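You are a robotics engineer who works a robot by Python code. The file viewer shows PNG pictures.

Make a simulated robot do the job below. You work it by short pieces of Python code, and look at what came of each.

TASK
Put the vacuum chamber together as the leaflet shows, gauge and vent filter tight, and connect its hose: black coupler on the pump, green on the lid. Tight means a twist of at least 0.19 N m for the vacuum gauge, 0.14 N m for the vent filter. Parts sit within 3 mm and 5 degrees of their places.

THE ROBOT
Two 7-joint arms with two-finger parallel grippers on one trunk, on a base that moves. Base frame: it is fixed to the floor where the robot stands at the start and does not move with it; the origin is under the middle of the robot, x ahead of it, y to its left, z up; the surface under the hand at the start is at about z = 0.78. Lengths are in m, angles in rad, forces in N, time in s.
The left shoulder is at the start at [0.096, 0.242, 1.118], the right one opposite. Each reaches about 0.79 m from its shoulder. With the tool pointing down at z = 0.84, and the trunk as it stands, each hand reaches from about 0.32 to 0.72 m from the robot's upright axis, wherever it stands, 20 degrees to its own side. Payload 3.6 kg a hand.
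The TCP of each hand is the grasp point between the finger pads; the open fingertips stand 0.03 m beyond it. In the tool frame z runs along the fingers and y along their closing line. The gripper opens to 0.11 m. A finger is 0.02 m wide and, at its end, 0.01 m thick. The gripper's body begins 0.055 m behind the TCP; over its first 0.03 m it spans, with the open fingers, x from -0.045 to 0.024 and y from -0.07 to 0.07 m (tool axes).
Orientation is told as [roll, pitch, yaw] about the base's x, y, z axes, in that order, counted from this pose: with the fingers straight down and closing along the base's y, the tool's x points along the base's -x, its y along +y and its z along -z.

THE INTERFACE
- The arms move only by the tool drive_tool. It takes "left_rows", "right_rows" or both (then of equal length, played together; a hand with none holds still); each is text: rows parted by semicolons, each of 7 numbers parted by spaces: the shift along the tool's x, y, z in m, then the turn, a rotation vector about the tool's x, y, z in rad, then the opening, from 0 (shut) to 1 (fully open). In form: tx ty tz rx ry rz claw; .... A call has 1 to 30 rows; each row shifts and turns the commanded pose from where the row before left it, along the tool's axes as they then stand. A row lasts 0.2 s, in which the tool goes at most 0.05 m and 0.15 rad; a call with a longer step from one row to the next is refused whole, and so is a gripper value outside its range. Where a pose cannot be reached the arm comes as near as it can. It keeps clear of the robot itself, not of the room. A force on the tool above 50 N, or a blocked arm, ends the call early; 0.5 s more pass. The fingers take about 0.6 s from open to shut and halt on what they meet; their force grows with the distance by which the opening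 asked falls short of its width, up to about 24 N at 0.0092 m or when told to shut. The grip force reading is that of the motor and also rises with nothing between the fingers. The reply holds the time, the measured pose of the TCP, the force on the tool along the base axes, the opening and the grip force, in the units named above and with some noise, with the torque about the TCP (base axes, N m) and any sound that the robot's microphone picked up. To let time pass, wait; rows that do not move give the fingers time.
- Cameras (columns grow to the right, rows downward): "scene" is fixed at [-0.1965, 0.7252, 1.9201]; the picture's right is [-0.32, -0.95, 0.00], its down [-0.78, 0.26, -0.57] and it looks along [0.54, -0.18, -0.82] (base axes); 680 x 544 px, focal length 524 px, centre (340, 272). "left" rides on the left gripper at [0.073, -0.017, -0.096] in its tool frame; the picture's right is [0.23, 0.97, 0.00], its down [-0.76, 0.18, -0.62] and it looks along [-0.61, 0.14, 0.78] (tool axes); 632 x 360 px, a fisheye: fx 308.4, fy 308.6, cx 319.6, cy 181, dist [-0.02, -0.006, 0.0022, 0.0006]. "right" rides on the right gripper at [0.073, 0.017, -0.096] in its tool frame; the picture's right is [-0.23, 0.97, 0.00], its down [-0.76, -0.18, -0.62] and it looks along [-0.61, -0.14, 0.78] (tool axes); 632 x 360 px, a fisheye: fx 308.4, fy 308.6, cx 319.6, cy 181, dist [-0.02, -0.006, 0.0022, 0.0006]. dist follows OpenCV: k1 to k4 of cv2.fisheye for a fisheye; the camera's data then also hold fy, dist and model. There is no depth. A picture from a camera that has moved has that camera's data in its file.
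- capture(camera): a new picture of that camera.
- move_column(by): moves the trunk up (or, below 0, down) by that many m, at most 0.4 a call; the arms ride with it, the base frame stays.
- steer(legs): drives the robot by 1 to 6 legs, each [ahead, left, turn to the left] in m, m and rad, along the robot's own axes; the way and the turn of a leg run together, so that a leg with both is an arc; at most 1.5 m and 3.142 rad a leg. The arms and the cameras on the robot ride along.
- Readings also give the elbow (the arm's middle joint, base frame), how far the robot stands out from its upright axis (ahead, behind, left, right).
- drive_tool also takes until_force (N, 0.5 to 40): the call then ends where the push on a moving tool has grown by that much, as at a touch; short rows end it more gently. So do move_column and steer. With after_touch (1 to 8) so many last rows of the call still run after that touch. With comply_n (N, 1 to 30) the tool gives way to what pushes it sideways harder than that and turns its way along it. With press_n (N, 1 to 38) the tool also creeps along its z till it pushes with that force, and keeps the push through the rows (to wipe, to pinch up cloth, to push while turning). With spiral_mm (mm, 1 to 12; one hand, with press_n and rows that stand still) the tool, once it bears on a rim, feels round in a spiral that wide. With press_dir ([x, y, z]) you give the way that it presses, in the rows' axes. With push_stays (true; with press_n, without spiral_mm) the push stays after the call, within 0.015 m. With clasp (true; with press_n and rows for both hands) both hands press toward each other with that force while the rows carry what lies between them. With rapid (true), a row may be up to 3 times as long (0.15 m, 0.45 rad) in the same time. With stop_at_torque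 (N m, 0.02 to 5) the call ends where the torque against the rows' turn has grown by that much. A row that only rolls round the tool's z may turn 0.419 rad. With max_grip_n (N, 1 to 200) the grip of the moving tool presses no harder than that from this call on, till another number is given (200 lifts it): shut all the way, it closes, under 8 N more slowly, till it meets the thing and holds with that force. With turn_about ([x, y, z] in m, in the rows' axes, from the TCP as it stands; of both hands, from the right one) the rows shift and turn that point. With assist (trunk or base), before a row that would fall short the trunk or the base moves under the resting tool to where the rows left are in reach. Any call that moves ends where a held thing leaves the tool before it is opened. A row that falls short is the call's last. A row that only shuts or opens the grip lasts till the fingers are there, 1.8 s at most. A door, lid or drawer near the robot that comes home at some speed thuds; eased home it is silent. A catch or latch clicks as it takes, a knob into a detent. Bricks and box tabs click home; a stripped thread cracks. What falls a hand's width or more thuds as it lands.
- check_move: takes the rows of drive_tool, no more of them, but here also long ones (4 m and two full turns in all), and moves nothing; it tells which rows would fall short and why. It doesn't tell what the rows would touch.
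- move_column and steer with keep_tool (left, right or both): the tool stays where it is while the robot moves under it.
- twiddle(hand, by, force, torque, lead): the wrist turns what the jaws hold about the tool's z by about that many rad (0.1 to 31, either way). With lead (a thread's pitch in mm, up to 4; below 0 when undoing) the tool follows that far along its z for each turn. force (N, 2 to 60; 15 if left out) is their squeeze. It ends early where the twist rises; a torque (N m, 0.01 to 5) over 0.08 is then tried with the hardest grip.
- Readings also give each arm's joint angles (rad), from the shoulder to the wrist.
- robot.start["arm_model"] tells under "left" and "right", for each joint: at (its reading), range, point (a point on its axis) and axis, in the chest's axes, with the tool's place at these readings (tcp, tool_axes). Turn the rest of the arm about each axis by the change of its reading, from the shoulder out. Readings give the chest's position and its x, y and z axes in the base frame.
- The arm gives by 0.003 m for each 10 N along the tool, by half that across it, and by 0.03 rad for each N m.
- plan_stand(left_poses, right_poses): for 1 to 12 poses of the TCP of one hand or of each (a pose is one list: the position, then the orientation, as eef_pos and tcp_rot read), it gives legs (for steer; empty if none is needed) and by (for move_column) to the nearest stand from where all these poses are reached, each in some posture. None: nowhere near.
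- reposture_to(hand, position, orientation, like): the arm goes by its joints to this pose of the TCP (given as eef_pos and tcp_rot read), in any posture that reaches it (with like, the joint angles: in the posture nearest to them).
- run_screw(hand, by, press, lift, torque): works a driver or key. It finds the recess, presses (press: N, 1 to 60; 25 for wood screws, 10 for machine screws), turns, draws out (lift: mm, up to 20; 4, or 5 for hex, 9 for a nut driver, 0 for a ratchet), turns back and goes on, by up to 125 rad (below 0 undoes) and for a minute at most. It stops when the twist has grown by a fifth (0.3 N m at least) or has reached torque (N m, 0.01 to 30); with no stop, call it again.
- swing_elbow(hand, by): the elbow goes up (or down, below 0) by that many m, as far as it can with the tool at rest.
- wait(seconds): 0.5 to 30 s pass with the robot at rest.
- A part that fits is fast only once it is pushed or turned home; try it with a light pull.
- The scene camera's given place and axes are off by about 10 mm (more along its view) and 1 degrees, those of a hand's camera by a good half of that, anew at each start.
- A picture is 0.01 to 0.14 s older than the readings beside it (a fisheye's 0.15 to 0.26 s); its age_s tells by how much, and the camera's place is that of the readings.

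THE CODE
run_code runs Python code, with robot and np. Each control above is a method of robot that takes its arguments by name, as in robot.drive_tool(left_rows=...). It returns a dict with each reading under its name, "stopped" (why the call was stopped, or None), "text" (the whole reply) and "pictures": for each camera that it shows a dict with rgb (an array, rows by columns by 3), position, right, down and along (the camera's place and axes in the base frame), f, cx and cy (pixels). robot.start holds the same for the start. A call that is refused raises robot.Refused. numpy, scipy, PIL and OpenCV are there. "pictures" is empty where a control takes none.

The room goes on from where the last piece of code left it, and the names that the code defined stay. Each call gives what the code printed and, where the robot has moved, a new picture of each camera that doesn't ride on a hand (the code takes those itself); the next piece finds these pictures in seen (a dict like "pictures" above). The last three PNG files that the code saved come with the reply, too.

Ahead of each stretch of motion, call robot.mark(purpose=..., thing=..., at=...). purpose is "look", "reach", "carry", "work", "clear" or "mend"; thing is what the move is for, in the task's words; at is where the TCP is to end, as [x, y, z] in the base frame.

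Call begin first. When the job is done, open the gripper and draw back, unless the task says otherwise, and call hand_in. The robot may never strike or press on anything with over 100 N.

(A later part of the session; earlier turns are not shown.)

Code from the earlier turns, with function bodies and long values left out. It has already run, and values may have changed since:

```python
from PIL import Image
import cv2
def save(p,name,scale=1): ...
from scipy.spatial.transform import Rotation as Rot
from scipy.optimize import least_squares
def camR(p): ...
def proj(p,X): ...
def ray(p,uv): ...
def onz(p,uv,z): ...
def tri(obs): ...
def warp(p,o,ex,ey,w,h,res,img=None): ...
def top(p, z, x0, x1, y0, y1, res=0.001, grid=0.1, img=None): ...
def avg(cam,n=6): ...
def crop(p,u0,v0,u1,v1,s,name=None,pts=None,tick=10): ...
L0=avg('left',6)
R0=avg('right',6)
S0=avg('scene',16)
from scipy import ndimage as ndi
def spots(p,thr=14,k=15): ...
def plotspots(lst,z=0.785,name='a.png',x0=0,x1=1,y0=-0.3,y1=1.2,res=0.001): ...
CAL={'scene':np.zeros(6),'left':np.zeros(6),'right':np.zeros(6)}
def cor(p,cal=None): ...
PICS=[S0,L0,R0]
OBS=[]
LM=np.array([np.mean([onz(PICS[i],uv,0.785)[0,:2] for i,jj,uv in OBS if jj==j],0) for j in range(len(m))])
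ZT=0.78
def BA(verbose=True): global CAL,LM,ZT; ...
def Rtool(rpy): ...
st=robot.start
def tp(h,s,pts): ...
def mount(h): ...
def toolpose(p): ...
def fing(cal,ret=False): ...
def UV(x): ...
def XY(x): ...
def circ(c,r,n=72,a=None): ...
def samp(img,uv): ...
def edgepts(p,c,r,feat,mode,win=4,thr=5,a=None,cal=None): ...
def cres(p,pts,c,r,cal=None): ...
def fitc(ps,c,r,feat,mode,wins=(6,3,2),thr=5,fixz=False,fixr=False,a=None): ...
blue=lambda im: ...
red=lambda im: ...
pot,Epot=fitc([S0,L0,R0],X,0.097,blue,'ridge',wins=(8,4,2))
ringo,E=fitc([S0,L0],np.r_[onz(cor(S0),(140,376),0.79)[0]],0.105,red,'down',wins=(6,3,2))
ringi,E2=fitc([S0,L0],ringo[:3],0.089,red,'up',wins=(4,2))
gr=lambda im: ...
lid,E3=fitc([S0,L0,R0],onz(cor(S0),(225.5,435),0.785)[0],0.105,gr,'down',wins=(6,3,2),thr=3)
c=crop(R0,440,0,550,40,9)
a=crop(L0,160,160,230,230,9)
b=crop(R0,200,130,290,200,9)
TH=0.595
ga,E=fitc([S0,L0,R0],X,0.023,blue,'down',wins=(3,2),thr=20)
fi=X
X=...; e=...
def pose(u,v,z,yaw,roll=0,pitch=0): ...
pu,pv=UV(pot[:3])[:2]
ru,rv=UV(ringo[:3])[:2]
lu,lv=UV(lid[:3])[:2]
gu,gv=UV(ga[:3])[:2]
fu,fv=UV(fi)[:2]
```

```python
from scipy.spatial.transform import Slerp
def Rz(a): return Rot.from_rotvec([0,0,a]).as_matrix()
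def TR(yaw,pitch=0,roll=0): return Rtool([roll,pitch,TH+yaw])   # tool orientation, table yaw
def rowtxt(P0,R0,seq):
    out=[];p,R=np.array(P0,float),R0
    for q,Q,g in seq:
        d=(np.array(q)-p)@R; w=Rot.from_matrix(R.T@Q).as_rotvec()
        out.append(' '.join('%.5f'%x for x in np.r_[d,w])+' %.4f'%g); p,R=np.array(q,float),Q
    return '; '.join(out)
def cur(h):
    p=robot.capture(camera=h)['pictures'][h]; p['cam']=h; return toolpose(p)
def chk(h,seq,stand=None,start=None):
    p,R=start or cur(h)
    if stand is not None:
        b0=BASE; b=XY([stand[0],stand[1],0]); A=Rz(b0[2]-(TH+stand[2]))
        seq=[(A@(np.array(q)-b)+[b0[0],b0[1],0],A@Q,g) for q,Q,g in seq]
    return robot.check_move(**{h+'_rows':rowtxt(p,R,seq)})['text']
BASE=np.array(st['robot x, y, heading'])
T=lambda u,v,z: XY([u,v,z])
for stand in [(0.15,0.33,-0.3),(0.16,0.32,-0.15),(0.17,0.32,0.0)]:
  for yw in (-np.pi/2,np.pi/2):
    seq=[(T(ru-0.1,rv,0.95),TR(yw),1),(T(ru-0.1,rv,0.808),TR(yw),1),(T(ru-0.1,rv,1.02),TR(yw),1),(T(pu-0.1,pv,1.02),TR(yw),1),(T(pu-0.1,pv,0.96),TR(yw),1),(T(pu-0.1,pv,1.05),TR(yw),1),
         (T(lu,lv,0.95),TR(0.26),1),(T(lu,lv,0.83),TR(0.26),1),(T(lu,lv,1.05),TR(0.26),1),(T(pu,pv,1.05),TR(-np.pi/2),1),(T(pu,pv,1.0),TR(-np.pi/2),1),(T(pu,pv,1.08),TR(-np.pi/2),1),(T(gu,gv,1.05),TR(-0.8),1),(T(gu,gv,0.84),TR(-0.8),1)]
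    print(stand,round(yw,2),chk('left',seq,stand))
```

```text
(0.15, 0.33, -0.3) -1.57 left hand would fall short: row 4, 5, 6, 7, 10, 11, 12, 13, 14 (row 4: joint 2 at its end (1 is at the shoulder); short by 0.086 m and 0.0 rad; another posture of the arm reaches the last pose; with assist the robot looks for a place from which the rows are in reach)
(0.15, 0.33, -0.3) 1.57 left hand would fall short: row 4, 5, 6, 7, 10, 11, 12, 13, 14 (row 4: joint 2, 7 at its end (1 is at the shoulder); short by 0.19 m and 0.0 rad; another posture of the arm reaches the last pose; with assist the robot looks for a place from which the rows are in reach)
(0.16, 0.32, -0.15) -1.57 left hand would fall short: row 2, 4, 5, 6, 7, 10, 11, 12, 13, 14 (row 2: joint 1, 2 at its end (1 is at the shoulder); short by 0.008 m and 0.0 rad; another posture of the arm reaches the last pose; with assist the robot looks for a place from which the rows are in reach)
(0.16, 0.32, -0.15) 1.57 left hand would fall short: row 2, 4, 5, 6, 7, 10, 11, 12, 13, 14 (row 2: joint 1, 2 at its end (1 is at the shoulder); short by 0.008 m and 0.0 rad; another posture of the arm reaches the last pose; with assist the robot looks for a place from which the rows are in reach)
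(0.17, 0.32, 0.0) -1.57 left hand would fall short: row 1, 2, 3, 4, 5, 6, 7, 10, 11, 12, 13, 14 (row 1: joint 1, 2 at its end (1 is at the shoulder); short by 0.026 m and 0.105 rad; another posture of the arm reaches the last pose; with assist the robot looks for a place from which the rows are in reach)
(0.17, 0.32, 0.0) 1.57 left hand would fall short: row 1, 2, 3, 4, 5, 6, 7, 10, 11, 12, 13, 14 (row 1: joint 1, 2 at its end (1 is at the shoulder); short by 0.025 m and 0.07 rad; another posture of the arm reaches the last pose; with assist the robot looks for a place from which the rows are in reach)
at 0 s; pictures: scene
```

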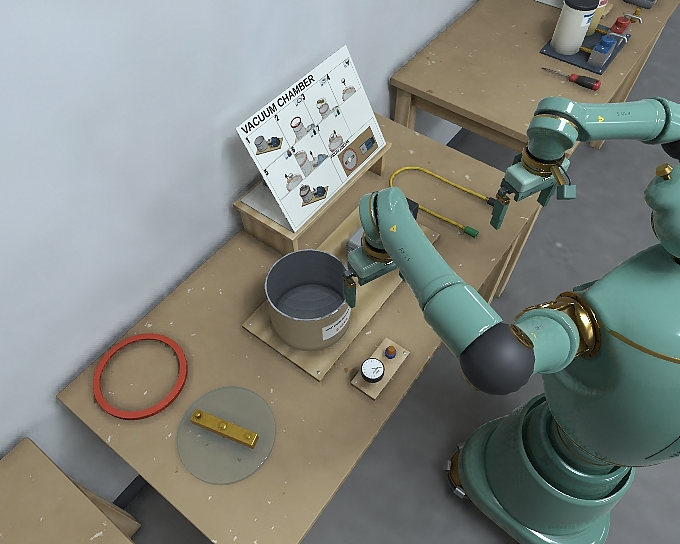

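```python
AM=robot.start['arm_model']
def rodr(a,t):
    K=np.array([[0,-a[2],a[1]],[a[2],0,-a[0]],[-a[1],a[0],0]]); return np.eye(3)+np.sin(t)*K+(1-np.cos(t))*K@K
AMn={h:dict(at=np.array(AM[h]['at']),rg=np.array(AM[h]['range']),pt=np.array(AM[h]['point']),ax=np.array(AM[h]['axis'])/np.linalg.norm(AM[h]['axis'],axis=1)[:,None],tcp=np.array(AM[h]['tcp']),R=np.array(AM[h]['tool_axes']).T) for h in AM}
def fk(h,q,ch):
    m=AMn[h]; R,t=ch[1].copy(),ch[0].copy(); pts=[];axs=[]
    for i in range(7):
        pts.append(R@m['pt'][i]+t); axs.append(R@m['ax'][i])
        Q=rodr(m['ax'][i],q[i]-m['at'][i]); t=t+R@(m['pt'][i]-Q@m['pt'][i]); R=R@Q
    return R@m['tcp']+t,R@m['R'],np.array(pts),np.array(axs)
def chest(s): return np.array(s['chest position']),np.array(s['chest axes']).T
CH0=chest(st)
for h in AM:
    p,R,pts,ax=fk(h,st[h+'_joint angles'],CH0); print(h,p,st[h+'_eef_pos'],np.round(R,3),np.round(pts,3))
    print(np.round(fk(h,np.zeros(7),(np.zeros(3),np.eye(3)))[2],3),np.round(fk(h,np.zeros(7),(np.zeros(3),np.eye(3)))[3],2),fk(h,np.zeros(7),(np.zeros(3),np.eye(3)))[:2])
```

```text
left [0.29453566 0.48946019 1.12564442] [0.2943, 0.49, 1.1253] [[-0.981 -0.193  0.001]
 [-0.193  0.981 -0.   ]
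 [-0.001 -0.    -1.   ]] [[0.096 0.174 1.118]
 [0.096 0.242 1.118]
 [0.062 0.302 1.18 ]
 [0.008 0.453 1.332]
 [0.1   0.479 1.34 ]
 [0.294 0.489 1.316]
 [0.294 0.49  1.261]]
[[ 0.02   0.173  0.   ]
 [ 0.02   0.241  0.   ]
 [ 0.02   0.241 -0.093]
 [ 0.049  0.241 -0.312]
 [ 0.02   0.241 -0.404]
 [ 0.02   0.242 -0.6  ]
 [ 0.02   0.242 -0.655]] [[ 0.   -1.   -0.  ]
 [ 1.    0.    0.  ]
 [-0.   -0.    1.  ]
 [ 0.   -1.   -0.  ]
 [-0.   -0.    1.  ]
 [ 0.   -0.87  0.5 ]
 [-0.   -0.    1.  ]] (array([ 0.01964964,  0.24159758, -0.78974566]), array([[-1.00003821e+00, -1.96253855e-04,  2.15564951e-04],
       [-2.44501656e-04,  9.99992436e-01,  3.19463187e-04],
       [-1.29605201e-04,  2.43417016e-04, -1.00004703e+00]]))
right [0.33147489 0.18023988 1.19326115] [0.3327, 0.1796, 1.194] [[-0.982 -0.19  -0.004]
 [-0.19   0.982  0.002]
 [ 0.003  0.003 -1.   ]] [[ 0.096 -0.173  1.118]
 [ 0.096 -0.241  1.118]
 [ 0.158 -0.207  1.179]
 [ 0.292 -0.099  1.316]
 [ 0.32  -0.013  1.351]
 [ 0.332  0.18   1.383]
 [ 0.332  0.18   1.328]]
[[ 0.02  -0.174  0.   ]
 [ 0.02  -0.242  0.   ]
 [ 0.02  -0.242 -0.094]
 [ 0.049 -0.242 -0.312]
 [ 0.02  -0.242 -0.404]
 [ 0.02  -0.242 -0.6  ]
 [ 0.02  -0.242 -0.655]] [[ 0.   -1.   -0.  ]
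 [-1.   -0.   -0.  ]
 [ 0.    0.   -1.  ]
 [ 0.   -1.   -0.  ]
 [ 0.    0.   -1.  ]
 [ 0.   -0.87 -0.5 ]
 [ 0.    0.   -1.  ]] (array([ 0.01980807, -0.24175911, -0.78986217]), array([[-1.00005516e+00, -6.56282202e-05,  3.94099049e-04],
       [-4.98973985e-05,  1.00004492e+00,  2.60197132e-04],
       [-4.20530514e-04,  2.90586885e-04, -1.00005531e+00]]))
at 0 s; pictures: none, as the robot has not moved
```

```python
Z={}
for h,s in [('left',1),('right',-1)]:
    Z[h]=dict(S=np.array([0.0195,0.2417*s,0]),ax=np.array([[0,-1,0],[s,0,0],[0,0,s],[0,-1,0],[0,0,s],[0,-np.sqrt(.75),0.5*s],[0,0,s]],float),rg=AMn[h]['rg'])
Eo=np.array([0.029,0,-0.312]);Wo=np.array([0,0,-0.6]);RT0=np.diag([-1,1,-1.])
def angab(a,p,q):
    p=p-a*(a@p);q=q-a*(a@q); return np.arctan2(a@np.cross(p,q),p@q)
def dec3(R,a,b,c):
    q=R@c; ab=a@b
    al=(ab*(b@c)-a@q)/(ab*ab-1); be=(ab*(a@q)-b@c)/(ab*ab-1); n=np.cross(a,b)
    g2=(1-al*al-be*be-2*al*be*ab)/(n@n)
    if g2<0: return []
    out=[]
    for sg in (1,-1):
        z=al*a+be*b+sg*np.sqrt(g2)*n
        t2=angab(b,c,z);t1=angab(a,z,q); M=(rodr(a,t1)@rodr(b,t2)).T@R; x=np.array([1.,0,0])
        out.append(np.array([t1,t2,angab(c,x,M@x)]))
    return out
q4s=np.linspace(0.0,2.6,600); d4=np.array([np.linalg.norm(Eo+rodr(Z['left']['ax'][3],t)@(Wo-Eo)) for t in q4s]); i0=d4.argmax()
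def ikall(h,p,R,ch,sw=np.radians(np.arange(-180,180,5))):
    z=Z[h]; pc=ch[1].T@(np.array(p)-ch[0]); Rc=ch[1].T@R; W=pc-0.19*Rc[:,2]-z['S']; d=np.linalg.norm(W)
    if d>d4[i0]: return []
    q4=np.interp(-d,-d4[i0:],q4s[i0:]); R4=rodr(z['ax'][3],q4); w0=Eo+R4@(Wo-Eo); e1=w0/np.linalg.norm(w0); e2=Eo-e1*(Eo@e1); e2/=np.linalg.norm(e2); F0=np.c_[e1,e2,np.cross(e1,e2)]
    f1=W/d; up=ch[1].T@np.array([0,0,1.]); dn=-(up-f1*(up@f1)); dn/=np.linalg.norm(dn); sd=np.cross(f1,dn)*(1 if h=='left' else -1)
    out=[]
    for a in sw:
        f2=np.cos(a)*dn+np.sin(a)*sd; Rs=np.c_[f1,f2,np.cross(f1,f2)]@F0.T
        el=ch[0]+ch[1]@(z['S']+Rs@Eo)
        for i,qs in enumerate(dec3(Rs,*z['ax'][:3])):
            for j,qw in enumerate(dec3((Rs@R4).T@Rc@RT0.T,*z['ax'][4:])):
                q=np.r_[qs,q4,qw]; mg=np.minimum(q-z['rg'][:,0],z['rg'][:,1]-q)
                out.append((np.degrees(a),(int(q[1]<np.pi/2),int(q[5]>0)),q,mg.min(),el,int(mg.argmin())+1))
    return out
def chat(stand,ch=None,base=None):
    ch=ch or CH0; b0=BASE if base is None else base; A=Rz(TH+stand[2]-b0[2]); b=XY([stand[0],stand[1],0])
    return (A@(ch[0]-[b0[0],b0[1],0])+b+[0,0,stand[3] if len(stand)>3 else 0],A@ch[1])
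def show(h,p,R,ch,name=''):
    sol=[s for s in ikall(h,p,R,ch) if s[3]>0.02]
    if not sol: print(name,'NONE'); return
    for br in sorted(set(s[1] for s in sol)):
        ss=[s for s in sol if s[1]==br]; b=max(ss,key=lambda s:s[3]); a=sorted(s[0] for s in ss)
        segs=np.split(np.array(a),np.where(np.diff(a)>6)[0]+1)
        print(' ',name,br,[(int(x[0]),int(x[-1])) for x in segs],'best',int(b[0]),round(b[3],2),np.round(b[2],2),'el',np.round(UV(b[4]),2))
for h in AM:
    p,R=cur(h); sol=ikall(h,p,R,CH0,np.radians(np.arange(-180,180,1))); b=min(sol,key=lambda s:np.abs(s[2]-st[h+'_joint angles']).max()); print(h,b)
stand=(0.16,0.32,-0.15); ch=chat(stand)
for nm,p,R in [('ring',T(ru-0.1,rv,0.808),TR(-np.pi/2)),('ringput',T(pu-0.1,pv,0.96),TR(-np.pi/2)),('lid',T(lu,lv,0.83),TR(0.26)),('lidput',T(pu,pv,1.0),TR(-np.pi/2)),('gauge',T(gu,gv,0.84),TR(-0.8)),('gput',T(pu,pv,1.06),TR(-0.8))]:
    show('left',p,R,ch,nm)
```

```text
left (np.float64(122.0), (0, 0), array([ 0.71042262,  2.44631541, -0.47738005,  1.99448454,  2.86238059,
       -1.7341503 ,  0.66532405]), np.float64(-4.059279178170172e-05), array([0.00872148, 0.45256674, 1.332591  ]), 5)
right (np.float64(124.0), (1, 1), array([ 2.57129721, -0.38141915, -1.48595521,  1.0261328 , -1.57860202,
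        2.16010841, -2.57970217]), np.float64(0.02001085284942644), array([ 0.29131592, -0.09798856,  1.31663765]), 2)
  ring (1, 0) [(-145, 135)] best 70 0.95 [ 1.33  0.67 -1.06  0.99  1.76 -1.88 -0.59] el [0.56 0.68 1.02]
  ring (1, 1) [(-145, 25), (59, 135)] best 100 0.84 [ 1.63  0.71 -1.73  0.99 -1.98  1.54  1.55] el [0.57 0.68 1.07]
  ringput (1, 0) [(59, 155)] best 95 0.57 [ 1.9   0.17 -1.6   1.67  2.28 -1.88  0.68] el [0.6  0.52 1.15]
  ringput (1, 1) [(65, 170)] best 85 0.48 [ 1.77  0.17 -1.46  1.67 -2.27  2.08  2.53] el [0.61 0.52 1.12]
  lid (0, 0) [(110, 150)] best 125 0.28 [-0.87  2.23  0.58  1.91  1.97 -1.08  1.52] el [0.52 0.75 1.19]
  lid (0, 1) [(110, 150)] best 125 0.28 [-0.87  2.23  0.58  1.91 -1.75  1.08 -2.21] el [0.52 0.75 1.19]
  lid (1, 0) [(-140, -135), (45, 119)] best 65 0.6 [ 0.83  0.95 -0.65  1.91  1.92 -2.24  1.88] el [0.46 0.76 0.97]
  lid (1, 1) [(-140, -135), (45, 45), (65, 119)] best 100 0.6 [ 1.74  1.12 -1.83  1.91 -2.14  1.54 -2.37] el [0.49 0.78 1.1 ]
  lidput (1, 0) [(55, 140)] best 90 0.5 [ 1.9   0.1  -1.51  1.22  2.36 -2.07  0.41] el [0.6  0.5  1.16]
  lidput (1, 1) [(70, 160)] best 95 0.5 [ 1.95  0.1  -1.58  1.22 -2.08  2.    2.19] el [0.6  0.5  1.17]
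  gauge (1, 0) [(50, 165)] best 59 0.38 [ 1.19  0.24 -1.36  2.13  2.03 -2.45  2.05] el [0.56 0.55 0.95]
  gauge (1, 1) [(70, 165)] best 85 0.38 [ 1.57  0.25 -1.69  2.13 -2.43  1.86 -2.48] el [0.6  0.55 1.05]
  gput (1, 0) [(65, 130)] best 80 0.39 [ 1.91  0.05 -1.3   1.13  2.47 -2.39  1.36] el [0.6  0.48 1.16]
  gput (1, 1) [(70, 160)] best 80 0.31 [ 1.91  0.05 -1.3   1.13 -2.48  2.39  2.7 ] el [0.6  0.48 1.16]
at 0 s; pictures: none, as the robot has not moved
```

```python
def leg(stand,base):
    b=XY([stand[0],stand[1],0])[:2]-base[:2]; th=TH+stand[2]-base[2]; d=Rz(-base[2])[:2,:2]@b
    V=np.eye(2) if abs(th)<1e-6 else np.array([[np.sin(th),-(1-np.cos(th))],[1-np.cos(th),np.sin(th)]])/th
    return [float(x) for x in np.r_[np.linalg.solve(V,d),th]]
def brief(r,hs=('left','right')):
    print('t',r.get('t'),'stopped',r['stopped'],{k:v for k,v in r.items() if 'sound' in k or 'hear' in k})
    for h in hs: print(' ',h,np.round(UV(r[h+'_eef_pos']),4),'rot',np.round(np.array(r[h+'_tcp_rot'])-[0,0,TH],3),'F',np.round(UV(r[h+'_contact_force']),1),'M',np.round(UV(r[h+'_ft_torque']),2),'gap',r[h+'_finger_gap'],'grip',r[h+'_gripper_force'],'q',r[h+'_joint angles'])
def snap(cam,n=4):
    robot.capture(camera=cam); p=avg(cam,n); p['cam']=cam; return p
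standA=(0.16,0.32,-0.15)
lg=leg(standA,BASE);print(lg)
robot.mark(purpose='reach',thing='gasket (red ring)',at=[float(x) for x in T(ru-0.1,rv,0.808)])
r=robot.steer(legs=[lg]); print(r['text']); last=r
BASE=np.array(r['robot x, y, heading']); CH=chest(r); print(UV([BASE[0],BASE[1],0]),BASE[2]-TH)
L1=snap('left');R1=snap('right'); save(L1,'a.png',2);save(R1,'b.png',2)
```

```text
[0.03407735963154925, 0.3574614060155471, 0.43999999999999995]
t: 3.2
left_eef_pos: [0.009, 0.9233, 1.1261]
left_tcp_rot: [0.001, 0.002, 0.641]
left_contact_force: [0.5, 0.3, 0.2]
left_ft_torque: [0.0, -0.04, 0.01]
left_finger_gap: 0.1101
left_gripper_force: 0.1
left_joint angles: [0.717, 2.442, -0.478, 1.998, 2.859, -1.738, 0.674]
left_elbow: [-0.2368, 0.7632, 1.3325]
right_eef_pos: [0.175, 0.6597, 1.1935]
right_tcp_rot: [0.0, 0.005, 0.636]
right_contact_force: [0.0, -0.3, 0.2]
right_ft_torque: [-0.02, -0.01, -0.01]
right_finger_gap: 0.1101
right_gripper_force: 0.2
right_joint angles: [2.569, -0.379, -1.489, 1.028, -1.576, 2.157, -2.578]
right_elbow: [0.2603, 0.3904, 1.3139]
trunk travel left (down, up): [-0.236, 0.528]
robot x, y, heading: [-0.0429, 0.3568, 0.446]
stands out: [0.391, 0.31, 0.561, 0.31]
chest position: [0.0235, 0.3873, 1.1217]
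chest axes: [[0.8811, 0.4228, -0.2117], [-0.4328, 0.9015, -0.0008], [0.1905, 0.0923, 0.9773]]
[0.16446195 0.31952921 0.        ] -0.14899999999999997
at 3 s; pictures: scene, a.png, b.png
```

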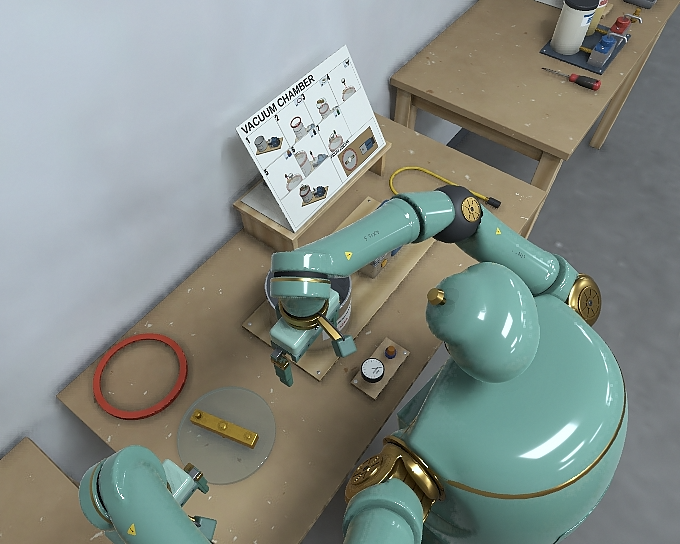

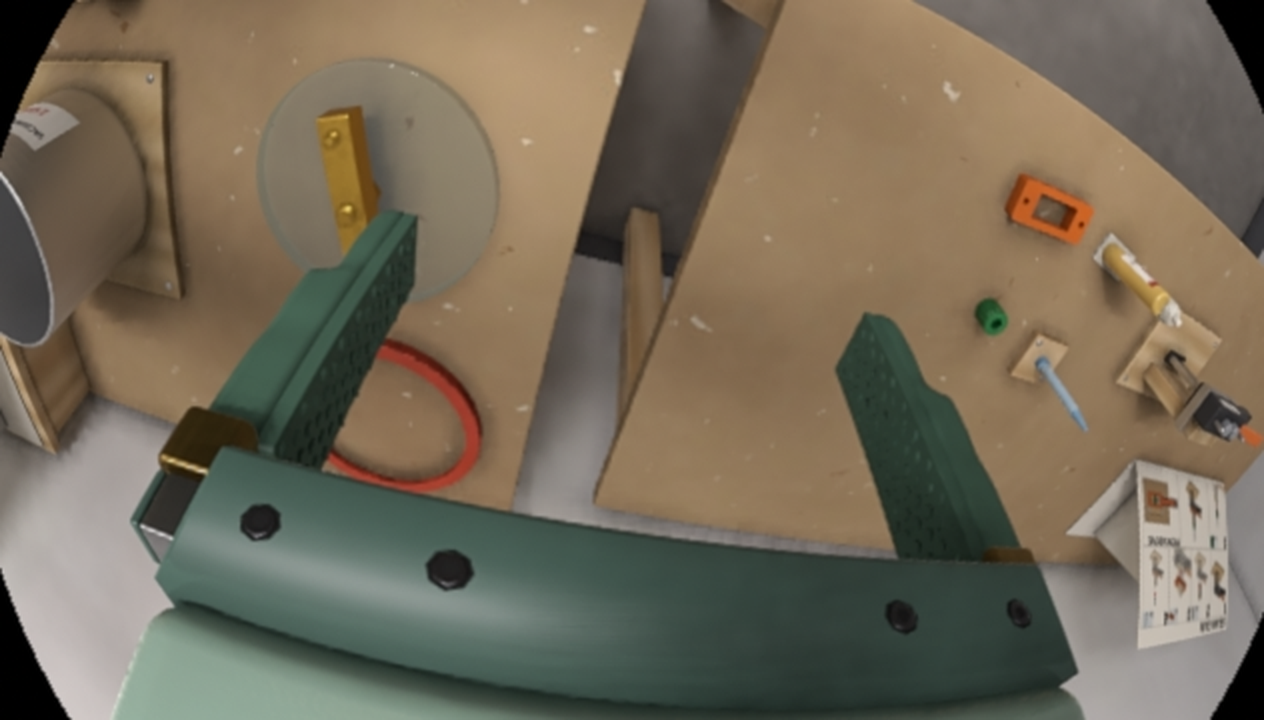

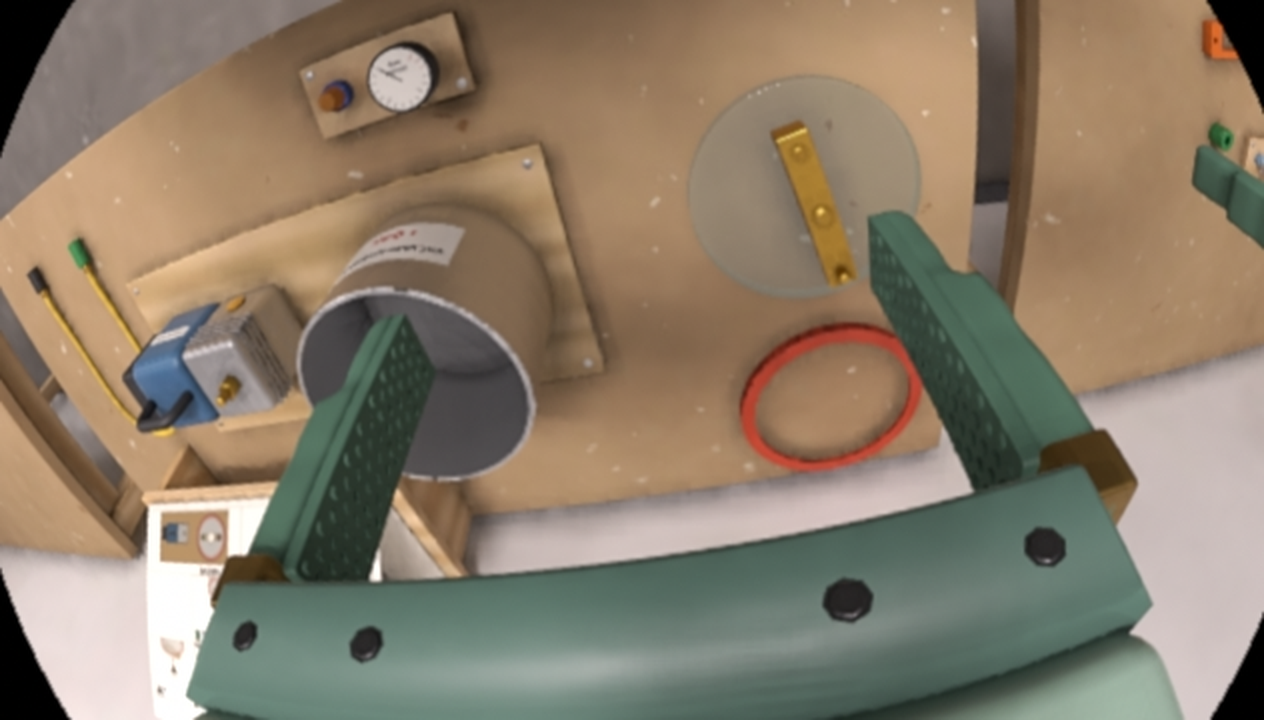

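```python
SP={}
def rebuild(pics,tol=0.005):
    global PICS,OBS,LM
    PICS=pics; cl=[]
    for i,p in enumerate(pics):
        if id(p) not in SP: SP[id(p)]=spots(p,k=p.get('k',15))
        s=SP[id(p)]
        if not len(s): continue
        q=cor(p); d=ray(q,s[:,:2]); X=onz(q,s[:,:2],ZT)
        for k,x in enumerate(X):
            u,v,_=UV(x)
            if d[k,2]>-0.35 or not(0.41<u<1.05 and -0.52<v<0.735): continue
            if 0.585<u<0.84 and -0.2<v<0.36: continue
            if 0.455<u<0.53 and 0.15<v<0.33: continue
            if np.hypot(u-lu,v-lv)<0.12 and p.get('lidthere',True): continue
            best=None
            for c in cl:
                dd=np.linalg.norm(c['x']-x[:2])
                if dd<tol and i not in [o[0] for o in c['o']] and (best is None or dd<best[0]): best=(dd,c)
            if best: best[1]['o'].append((i,s[k,:2]))
            else: cl.append(dict(x=x[:2],o=[(i,s[k,:2])]))
    cl=[c for c in cl if len(c['o'])>1]
    LM=np.array([c['x'] for c in cl]); OBS=[(i,j,uv) for j,c in enumerate(cl) for i,uv in c['o']]
    print(len(LM),'landmarks',[sum(o[0]==i for o in OBS) for i in range(len(pics))])
def calib(pics,tol=0.005):
    global OBS
    rebuild(pics,tol); r=BA(False); OBS=[o for o,e in zip(OBS,r) if np.linalg.norm(e)<0.8]; return BA()
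ALL=[S0,L0,R0,L1,R1]
r=calib(ALL,0.006); r=calib(ALL,0.004); print(fing(CAL,True))
pot,Epot=fitc([S0,L0,R0,R1,L1],pot[:3],pot[3],blue,'ridge',wins=(3,2),thr=15)
ringo,E=fitc([S0,L0,R1,L1],ringo[:3],ringo[3],red,'down',wins=(3,2),thr=12)
ringi,E2=fitc([S0,L0,R1,L1],ringi[:3],ringi[3],red,'up',wins=(3,2),thr=12)
for n,x in [('pot',pot),('ring',ringo),('ringi',ringi)]: print(n,np.round(UV(x[:3]),4))
crop(R1,70,240,130,300,16,'a.png');crop(R1,360,150,470,245,10,'b.png')
```

```text
27 landmarks [24, 20, 12, 10, 20]
scene [-12.    0.7 -31.3  13.9   4.2   4.9] sd [2.8 3.7 2.2 2.7 2.1 1.3]
left [-0.8 -1.4 -2.2  1.6  2.9 -9.9] sd [0.3 1.4 1.8 1.8 0.9 0.5]
right [ 0.4 -3.6  2.9 -7.2  4.8  9.1] sd [0.3 1.4 1.8 1.5 0.9 0.6]
ZT 0.7785 0.0023 rms [0.09, 0.13, 0.18, 0.2, 0.2]
27 landmarks [24, 20, 12, 10, 20]
scene [-12.    0.7 -31.3  13.9   4.2   4.9] sd [2.8 3.7 2.2 2.7 2.1 1.3]
left [-0.8 -1.4 -2.2  1.6  2.9 -9.9] sd [0.3 1.4 1.8 1.8 0.9 0.5]
right [ 0.4 -3.6  2.9 -7.2  4.8  9.1] sd [0.3 1.4 1.8 1.5 0.9 0.6]
ZT 0.7785 0.0023 rms [0.09, 0.13, 0.18, 0.2, 0.2]
(array([0.00954667, 0.05505034, 0.02638287]), array([ 0.08082941,  0.22313786,  0.37134737, -0.4542437 ,  0.40590363,
        0.43890797, -0.92419597,  0.08158732, -0.17699013,  0.38887555,
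        0.44624402, -0.74406987, -0.24777635,  0.07775247, -0.45332581,
        0.12586137, -0.40428347]))
[0.4593 0.5894 0.9417 0.0985] [(105, 0.11), (115, 0.2), (105, 0.31), (96, 0.21), (48, 0.21)]
[0.44   1.0195 0.7928 0.1086] [(118, 0.12), (63, 0.23), (106, 0.28), (72, 0.29)]
[0.4405 1.02   0.7912 0.0923] [(120, 0.19), (81, 0.4), (120, 0.2), (75, 0.39)]
pot [0.7107 0.2307 0.9417]
ring [0.9358 0.5976 0.7928]
ringi [0.9365 0.5978 0.7912]
at 3 s; pictures: a.png, b.png
```

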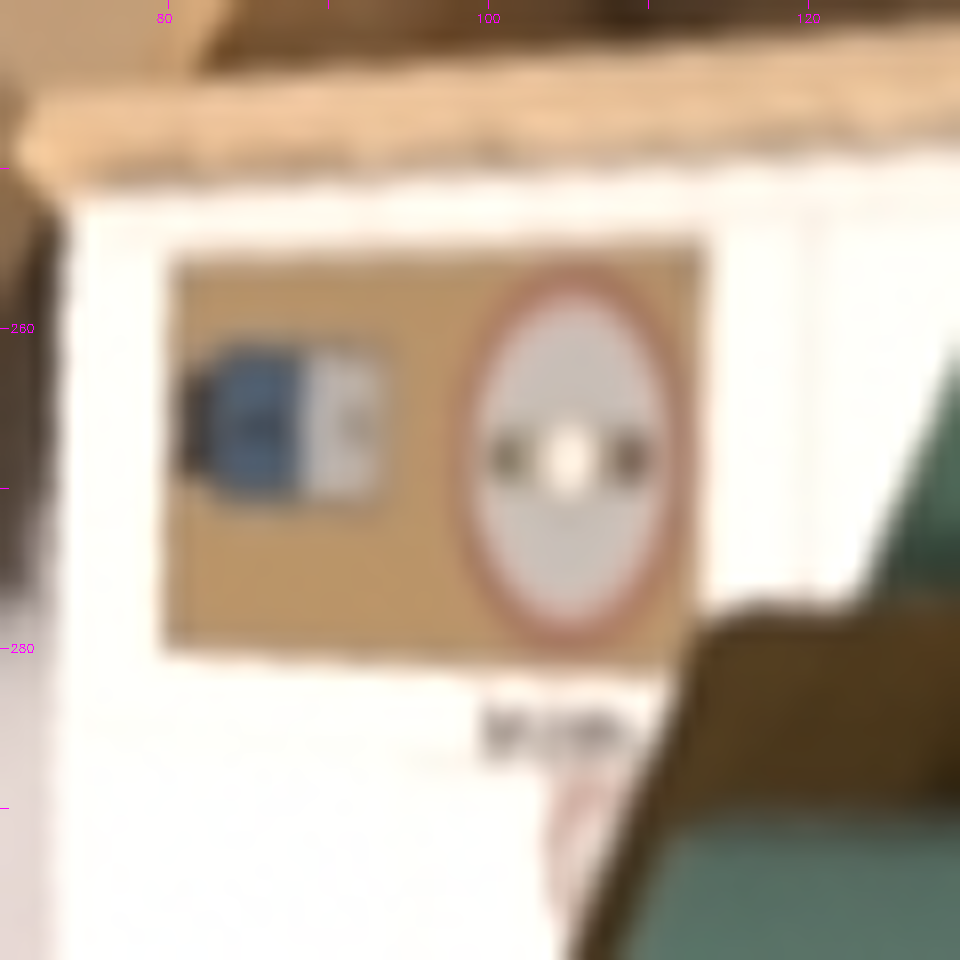

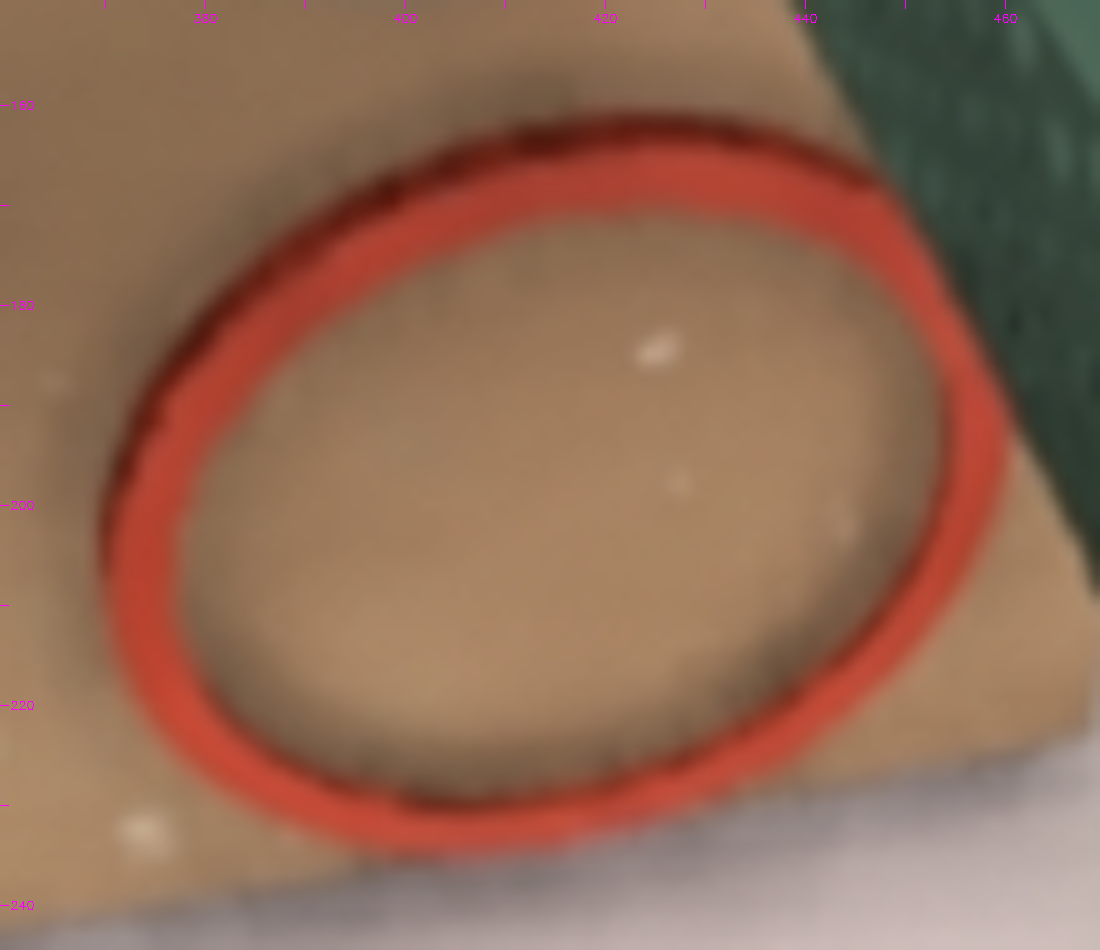

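```python
pu,pv=UV(pot[:3])[:2]; ru,rv=UV(ringo[:3])[:2]
def best(h,p,R,ch,br,sw=None):
    ss=[s for s in ikall(h,p,R,ch) if s[1]==br]
    return max(ss,key=lambda s:s[3]) if sw is None else min(ss,key=lambda s:abs(s[0]-sw))
def rpy(R): return [float(x) for x in Rot.from_matrix(R@np.diag([-1,1,-1.])).as_euler('xyz')]
pg=T(ru-0.1,rv,0.91); Rg=TR(-np.pi/2)
b=best('left',pg,Rg,CH,(1,0),80); print(b)
q0=np.array(last['left_joint angles'])
for t in np.linspace(0,1,7):
    p,R,pts,_=fk('left',q0+(b[2]-q0)*t,CH); print(np.round(UV(p),3),np.round(UV(R[:,2]),2),np.round(UV(pts[3]),2))
```

```text
(np.float64(80.0), (1, 0), array([ 1.63283575,  0.74040851, -1.33110392,  1.054575  ,  2.06784167,
       -2.00209572, -0.46514948]), np.float64(0.7944983290028609), array([0.07711265, 0.89152062, 1.08645995]), 5)
[0.524 0.76  1.126] [ 0.  0. -1.] [0.23 0.77 1.33]
[0.557 0.804 1.081] [ 0.08 -0.14 -0.99] [0.25 0.82 1.26]
[0.603 0.819 1.019] [ 0.09 -0.24 -0.97] [0.3  0.85 1.18]
[0.661 0.798 0.958] [ 0.06 -0.29 -0.96] [0.36 0.85 1.12]
[0.723 0.747 0.914] [ 0.   -0.27 -0.96] [0.43 0.82 1.08]
[0.784 0.676 0.896] [-0.03 -0.18 -0.98] [0.51 0.77 1.07]
[0.836 0.598 0.91 ] [ 0.  0. -1.] [0.56 0.69 1.09]
at 3 s; pictures: none, as the robot has not moved
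```

```python
pg=T(ru-0.1,rv,0.94); b=best('left',pg,Rg,CH,(1,0),80)
r=robot.reposture_to(hand='left',position=[float(x) for x in pg],orientation=rpy(Rg),like=[float(x) for x in b[2]]); brief(r); last=r; CH=chest(r)
L2=snap('left'); L2['k']=25; save(L2,'a.png',2); p,R=toolpose(L2); print(UV(p),rpy(R))
```

```text
t 7.2 stopped None {}
  left [0.8363 0.5974 0.9414] rot [ 1.000e-03  0.000e+00 -1.572e+00] F [0.5 0.2 0. ] M [-0.01 -0.01 -0.02] gap 0.1101 grip 0.0 q [1.672, 0.745, -1.299, 1.068, 2.119, -2.098, -0.407]
  right [0.5161 0.4478 1.1928] rot [0.002 0.005 0.041] F [-0.6  0.2  0.6] M [0.01 0.   0.06] gap 0.1101 grip 0.0 q [2.569, -0.38, -1.487, 1.028, -1.576, 2.157, -2.578]
[0.83609202 0.59777105 0.93952624] [0.0016858411694661846, -0.004059204023908913, -0.9789424718320958]
at 7 s; pictures: scene, a.png
```

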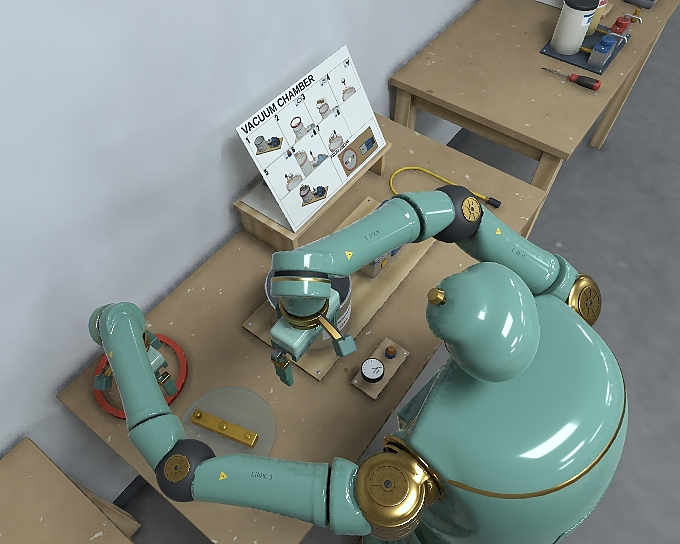

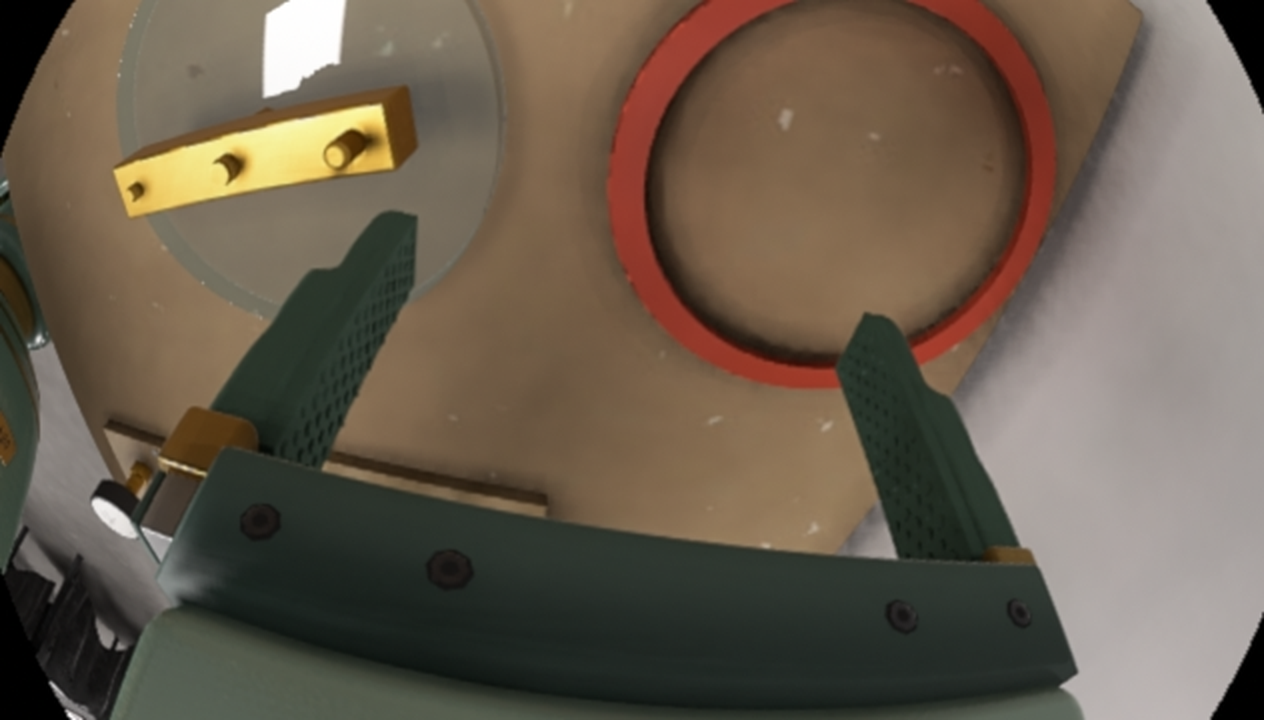

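```python
ALL=[S0,L0,R0,L1,R1,L2]
r=calib(ALL,0.006)
pot,Epot=fitc([S0,L0,R0,R1,L1],pot[:3],pot[3],blue,'ridge',wins=(3,2),thr=15)
ringo,E=fitc([S0,L0,R1,L1,L2],ringo[:3],ringo[3],red,'down',wins=(4,2),thr=12)
ringi,E2=fitc([S0,L0,R1,L1,L2],ringi[:3],ringi[3],red,'up',wins=(4,2),thr=12)
ro2,_=fitc([L2],ringo[:3],ringo[3],red,'down',wins=(4,2),thr=12,fixz=True)
ri2,_=fitc([L2],np.r_[ringi[:2],ringo[2]],ringi[3],red,'up',wins=(4,2),thr=12,fixz=True)
for n,x in [('pot',pot),('ring',ringo),('ringi',ringi),('ro2',ro2),('ri2',ri2)]: print(n,np.round(UV(x[:3]),4))
crop(L2,45,30,220,120,8,'a.png');crop(R1,375,50,440,150,11,'b.png');crop(L1,145,45,205,130,11,'c.png')
```

```text
30 landmarks [27, 20, 12, 10, 20, 7]
scene [-12.5   0.4 -29.9  12.8   6.    4.6] sd [2.5 3.6 2.1 2.5 1.8 1.1]
left [-0.6 -1.5 -3.1  4.8  2.1 -9.9] sd [0.3 1.4 1.8 1.2 0.8 0.5]
right [ 0.4 -3.9  2.1 -5.   3.6  9.2] sd [0.3 1.4 1.8 1.  0.7 0.5]
ZT 0.7798 0.0022 rms [0.13, 0.18, 0.19, 0.21, 0.2, 0.13]
[0.4575 0.5883 0.9422 0.0982] [(105, 0.2), (115, 0.11), (106, 0.3), (96, 0.29), (49, 0.09)]
[0.4381 1.0171 0.7934 0.1086] [(120, 0.2), (64, 0.4), (106, 0.22), (72, 0.3), (90, 0.29)]
[0.4373 1.0168 0.7932 0.0919] [(120, 0.28), (82, 0.34), (120, 0.22), (75, 0.49), (79, 0.45)]
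[0.4382 1.0173 0.7934 0.1088] [(90, 0.11)]
[0.4376 1.0165 0.7934 0.0922] [(99, 0.48)]
pot [0.7086 0.2308 0.9422]
ring [0.9328 0.5968 0.7934]
ringi [0.9321 0.5969 0.7932]
ro2 [0.9331 0.5968 0.7934]
ri2 [0.9321 0.5966 0.7934]
at 7 s; pictures: a.png, b.png, c.png
```

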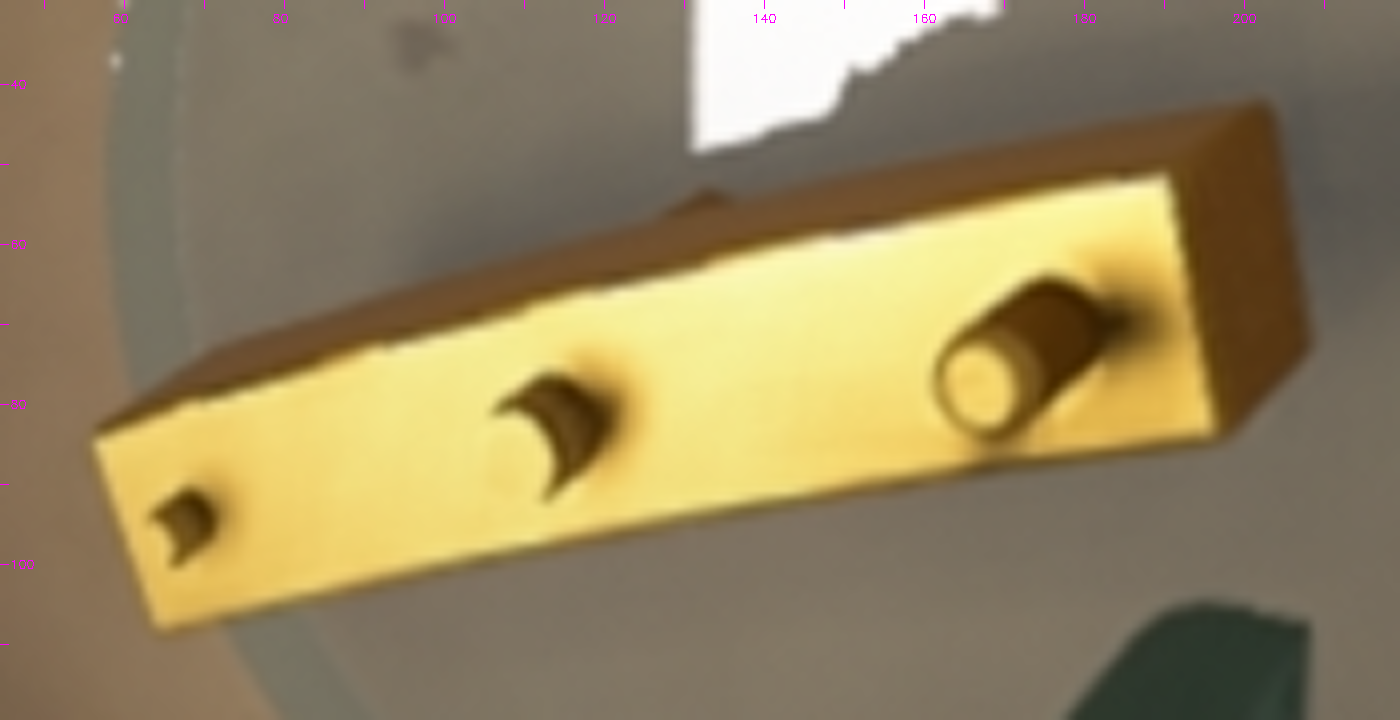

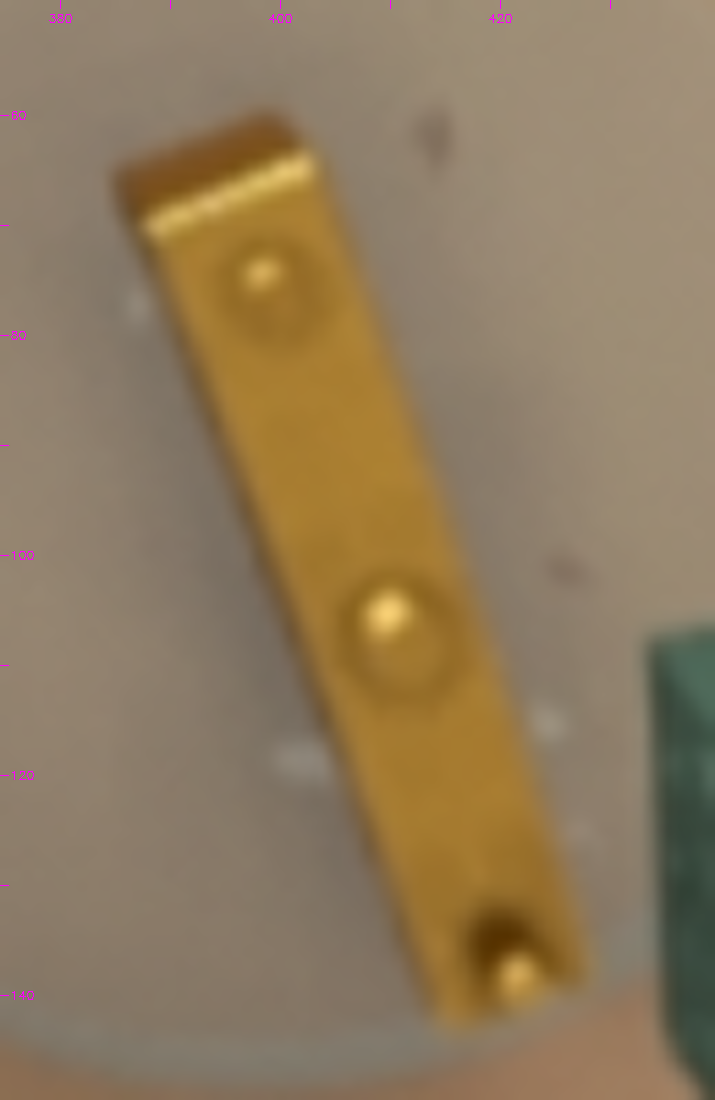

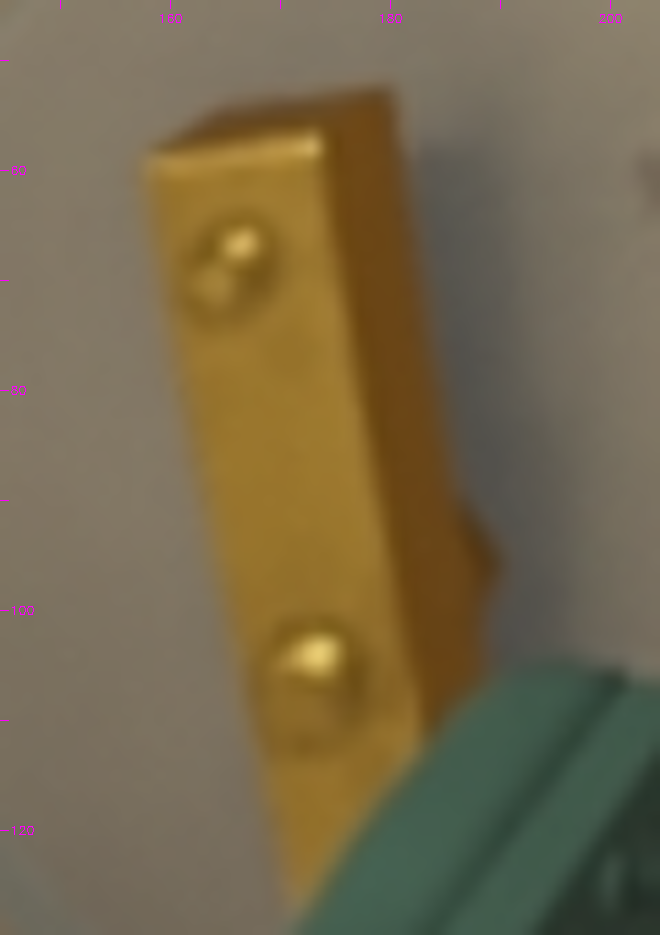

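```python
from scipy.interpolate import PchipInterpolator
def path(start,wps,g0,n=None,v=0.04,w=0.12,ease=0.5):
    """start=(p,R); wps=[(p,R,g)]; smooth path through them; returns list of (p,R,g)"""
    Ps=[np.array(start[0],float)]+[np.array(x[0],float) for x in wps]; Rs=[start[1]]+[x[1] for x in wps]; G=[g0]+[x[2] for x in wps]
    d=[max(np.linalg.norm(Ps[i+1]-Ps[i])/v,Rot.from_matrix(Rs[i].T@Rs[i+1]).magnitude()/w,0.05) for i in range(len(wps))]
    s=np.r_[0,np.cumsum(d)]; Q=np.array([UV(p) for p in Ps])
    f=PchipInterpolator(s,Q) if len(wps)>1 else (lambda t: Q[0]+np.outer(t/s[-1],Q[1]-Q[0]))
    sl=Slerp(s,Rot.from_matrix(Rs))
    tt=np.linspace(0,s[-1],400); pp=f(tt); rr=sl(tt)
    ds=np.maximum(np.linalg.norm(np.diff(pp,axis=0),axis=1)/v,(rr[:-1].inv()*rr[1:]).magnitude()/w)+1e-9; L=np.r_[0,np.cumsum(ds)]
    n=n or max(1,int(np.ceil(L[-1]*(1+0.3*ease))))
    x=np.arange(1,n+1)/n; x=(1-ease)*x+ease*(3*x**2-2*x**3); t=np.clip(np.interp(x*L[-1],L,tt),0,s[-1])
    return [(XY(p),R,float(g)) for p,R,g in zip(f(t),sl(t).as_matrix(),np.interp(t,s,G))]
GR={'left':1.0,'right':1.0}
def go(left=None,right=None,check=False,hold=0,**kw):
    global last,CH
    pk={k:kw.pop(k) for k in ['v','w','ease','n'] if k in kw}
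    W={h:x for h,x in [('left',left),('right',right)] if x}; S={h:cur(h) for h in W}
    n=max(len(path(S[h],W[h],GR[h],**pk)) for h in W); pk['n']=n
    seq={h:path(S[h],W[h],GR[h],**pk) for h in W}
    rows={h+'_rows':rowtxt(*S[h],seq[h]+[seq[h][-1]]*hold) for h in W}
    c=robot.check_move(**rows)['text']
    if check or c!='every row is in reach': print(n,'rows:',c); return None
    r=robot.drive_tool(**rows,**kw); last=r; CH=chest(r)
    for h in W: GR[h]=seq[h][-1][2]
    brief(r,list(W))
    for h in W:
        p,R=cur(h); print('   at',np.round(UV(p),4),'err mm',np.round(UV(p-W[h][-1][0])*1000,1),'rot err',np.round(UV(Rot.from_matrix(R@W[h][-1][1].T).as_rotvec()),3))
    return r
ru,rv=0.9328,0.5968
park=(T(0.53,0.02,1.10),TR(0.85,-0.35),1.0)
show('right',park[0],park[1],CH,'park')
go(left=[(T(ru-0.1,rv,0.86),Rg,0.42),(T(ru-0.1,rv,0.811),Rg,0.42)],right=[park],check=True)
```

```text
park (0, 0) [(80, 130)] best 90 0.3 [-0.61  1.95  1.31  2.19  2.56 -1.7   0.54] el [ 0.29 -0.23  1.21]
  park (0, 1) [(80, 140)] best 85 0.32 [-0.81  1.94  1.54  2.19 -1.7   1.8   2.63] el [ 0.3  -0.23  1.19]
  park (1, 0) [(55, 100)] best 90 0.3 [ 2.53  1.19 -1.83  2.19  2.56 -1.7   0.54] el [ 0.29 -0.23  1.21]
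  park (1, 1) [(50, 100)] best 55 0.32 [ 1.47  0.97 -0.55  2.19 -2.33  2.53  2.35] el [ 0.37 -0.21  1.08]
13 rows: right hand would fall short: row 9, 10, 11, 12, 13 (row 9: joint 7 at its end (1 is at the shoulder); short by 0.007 m and 0.017 rad; another posture of the arm reaches the last pose; with assist the robot looks for a place from which the rows are in reach)
at 7 s; pictures: scene
```

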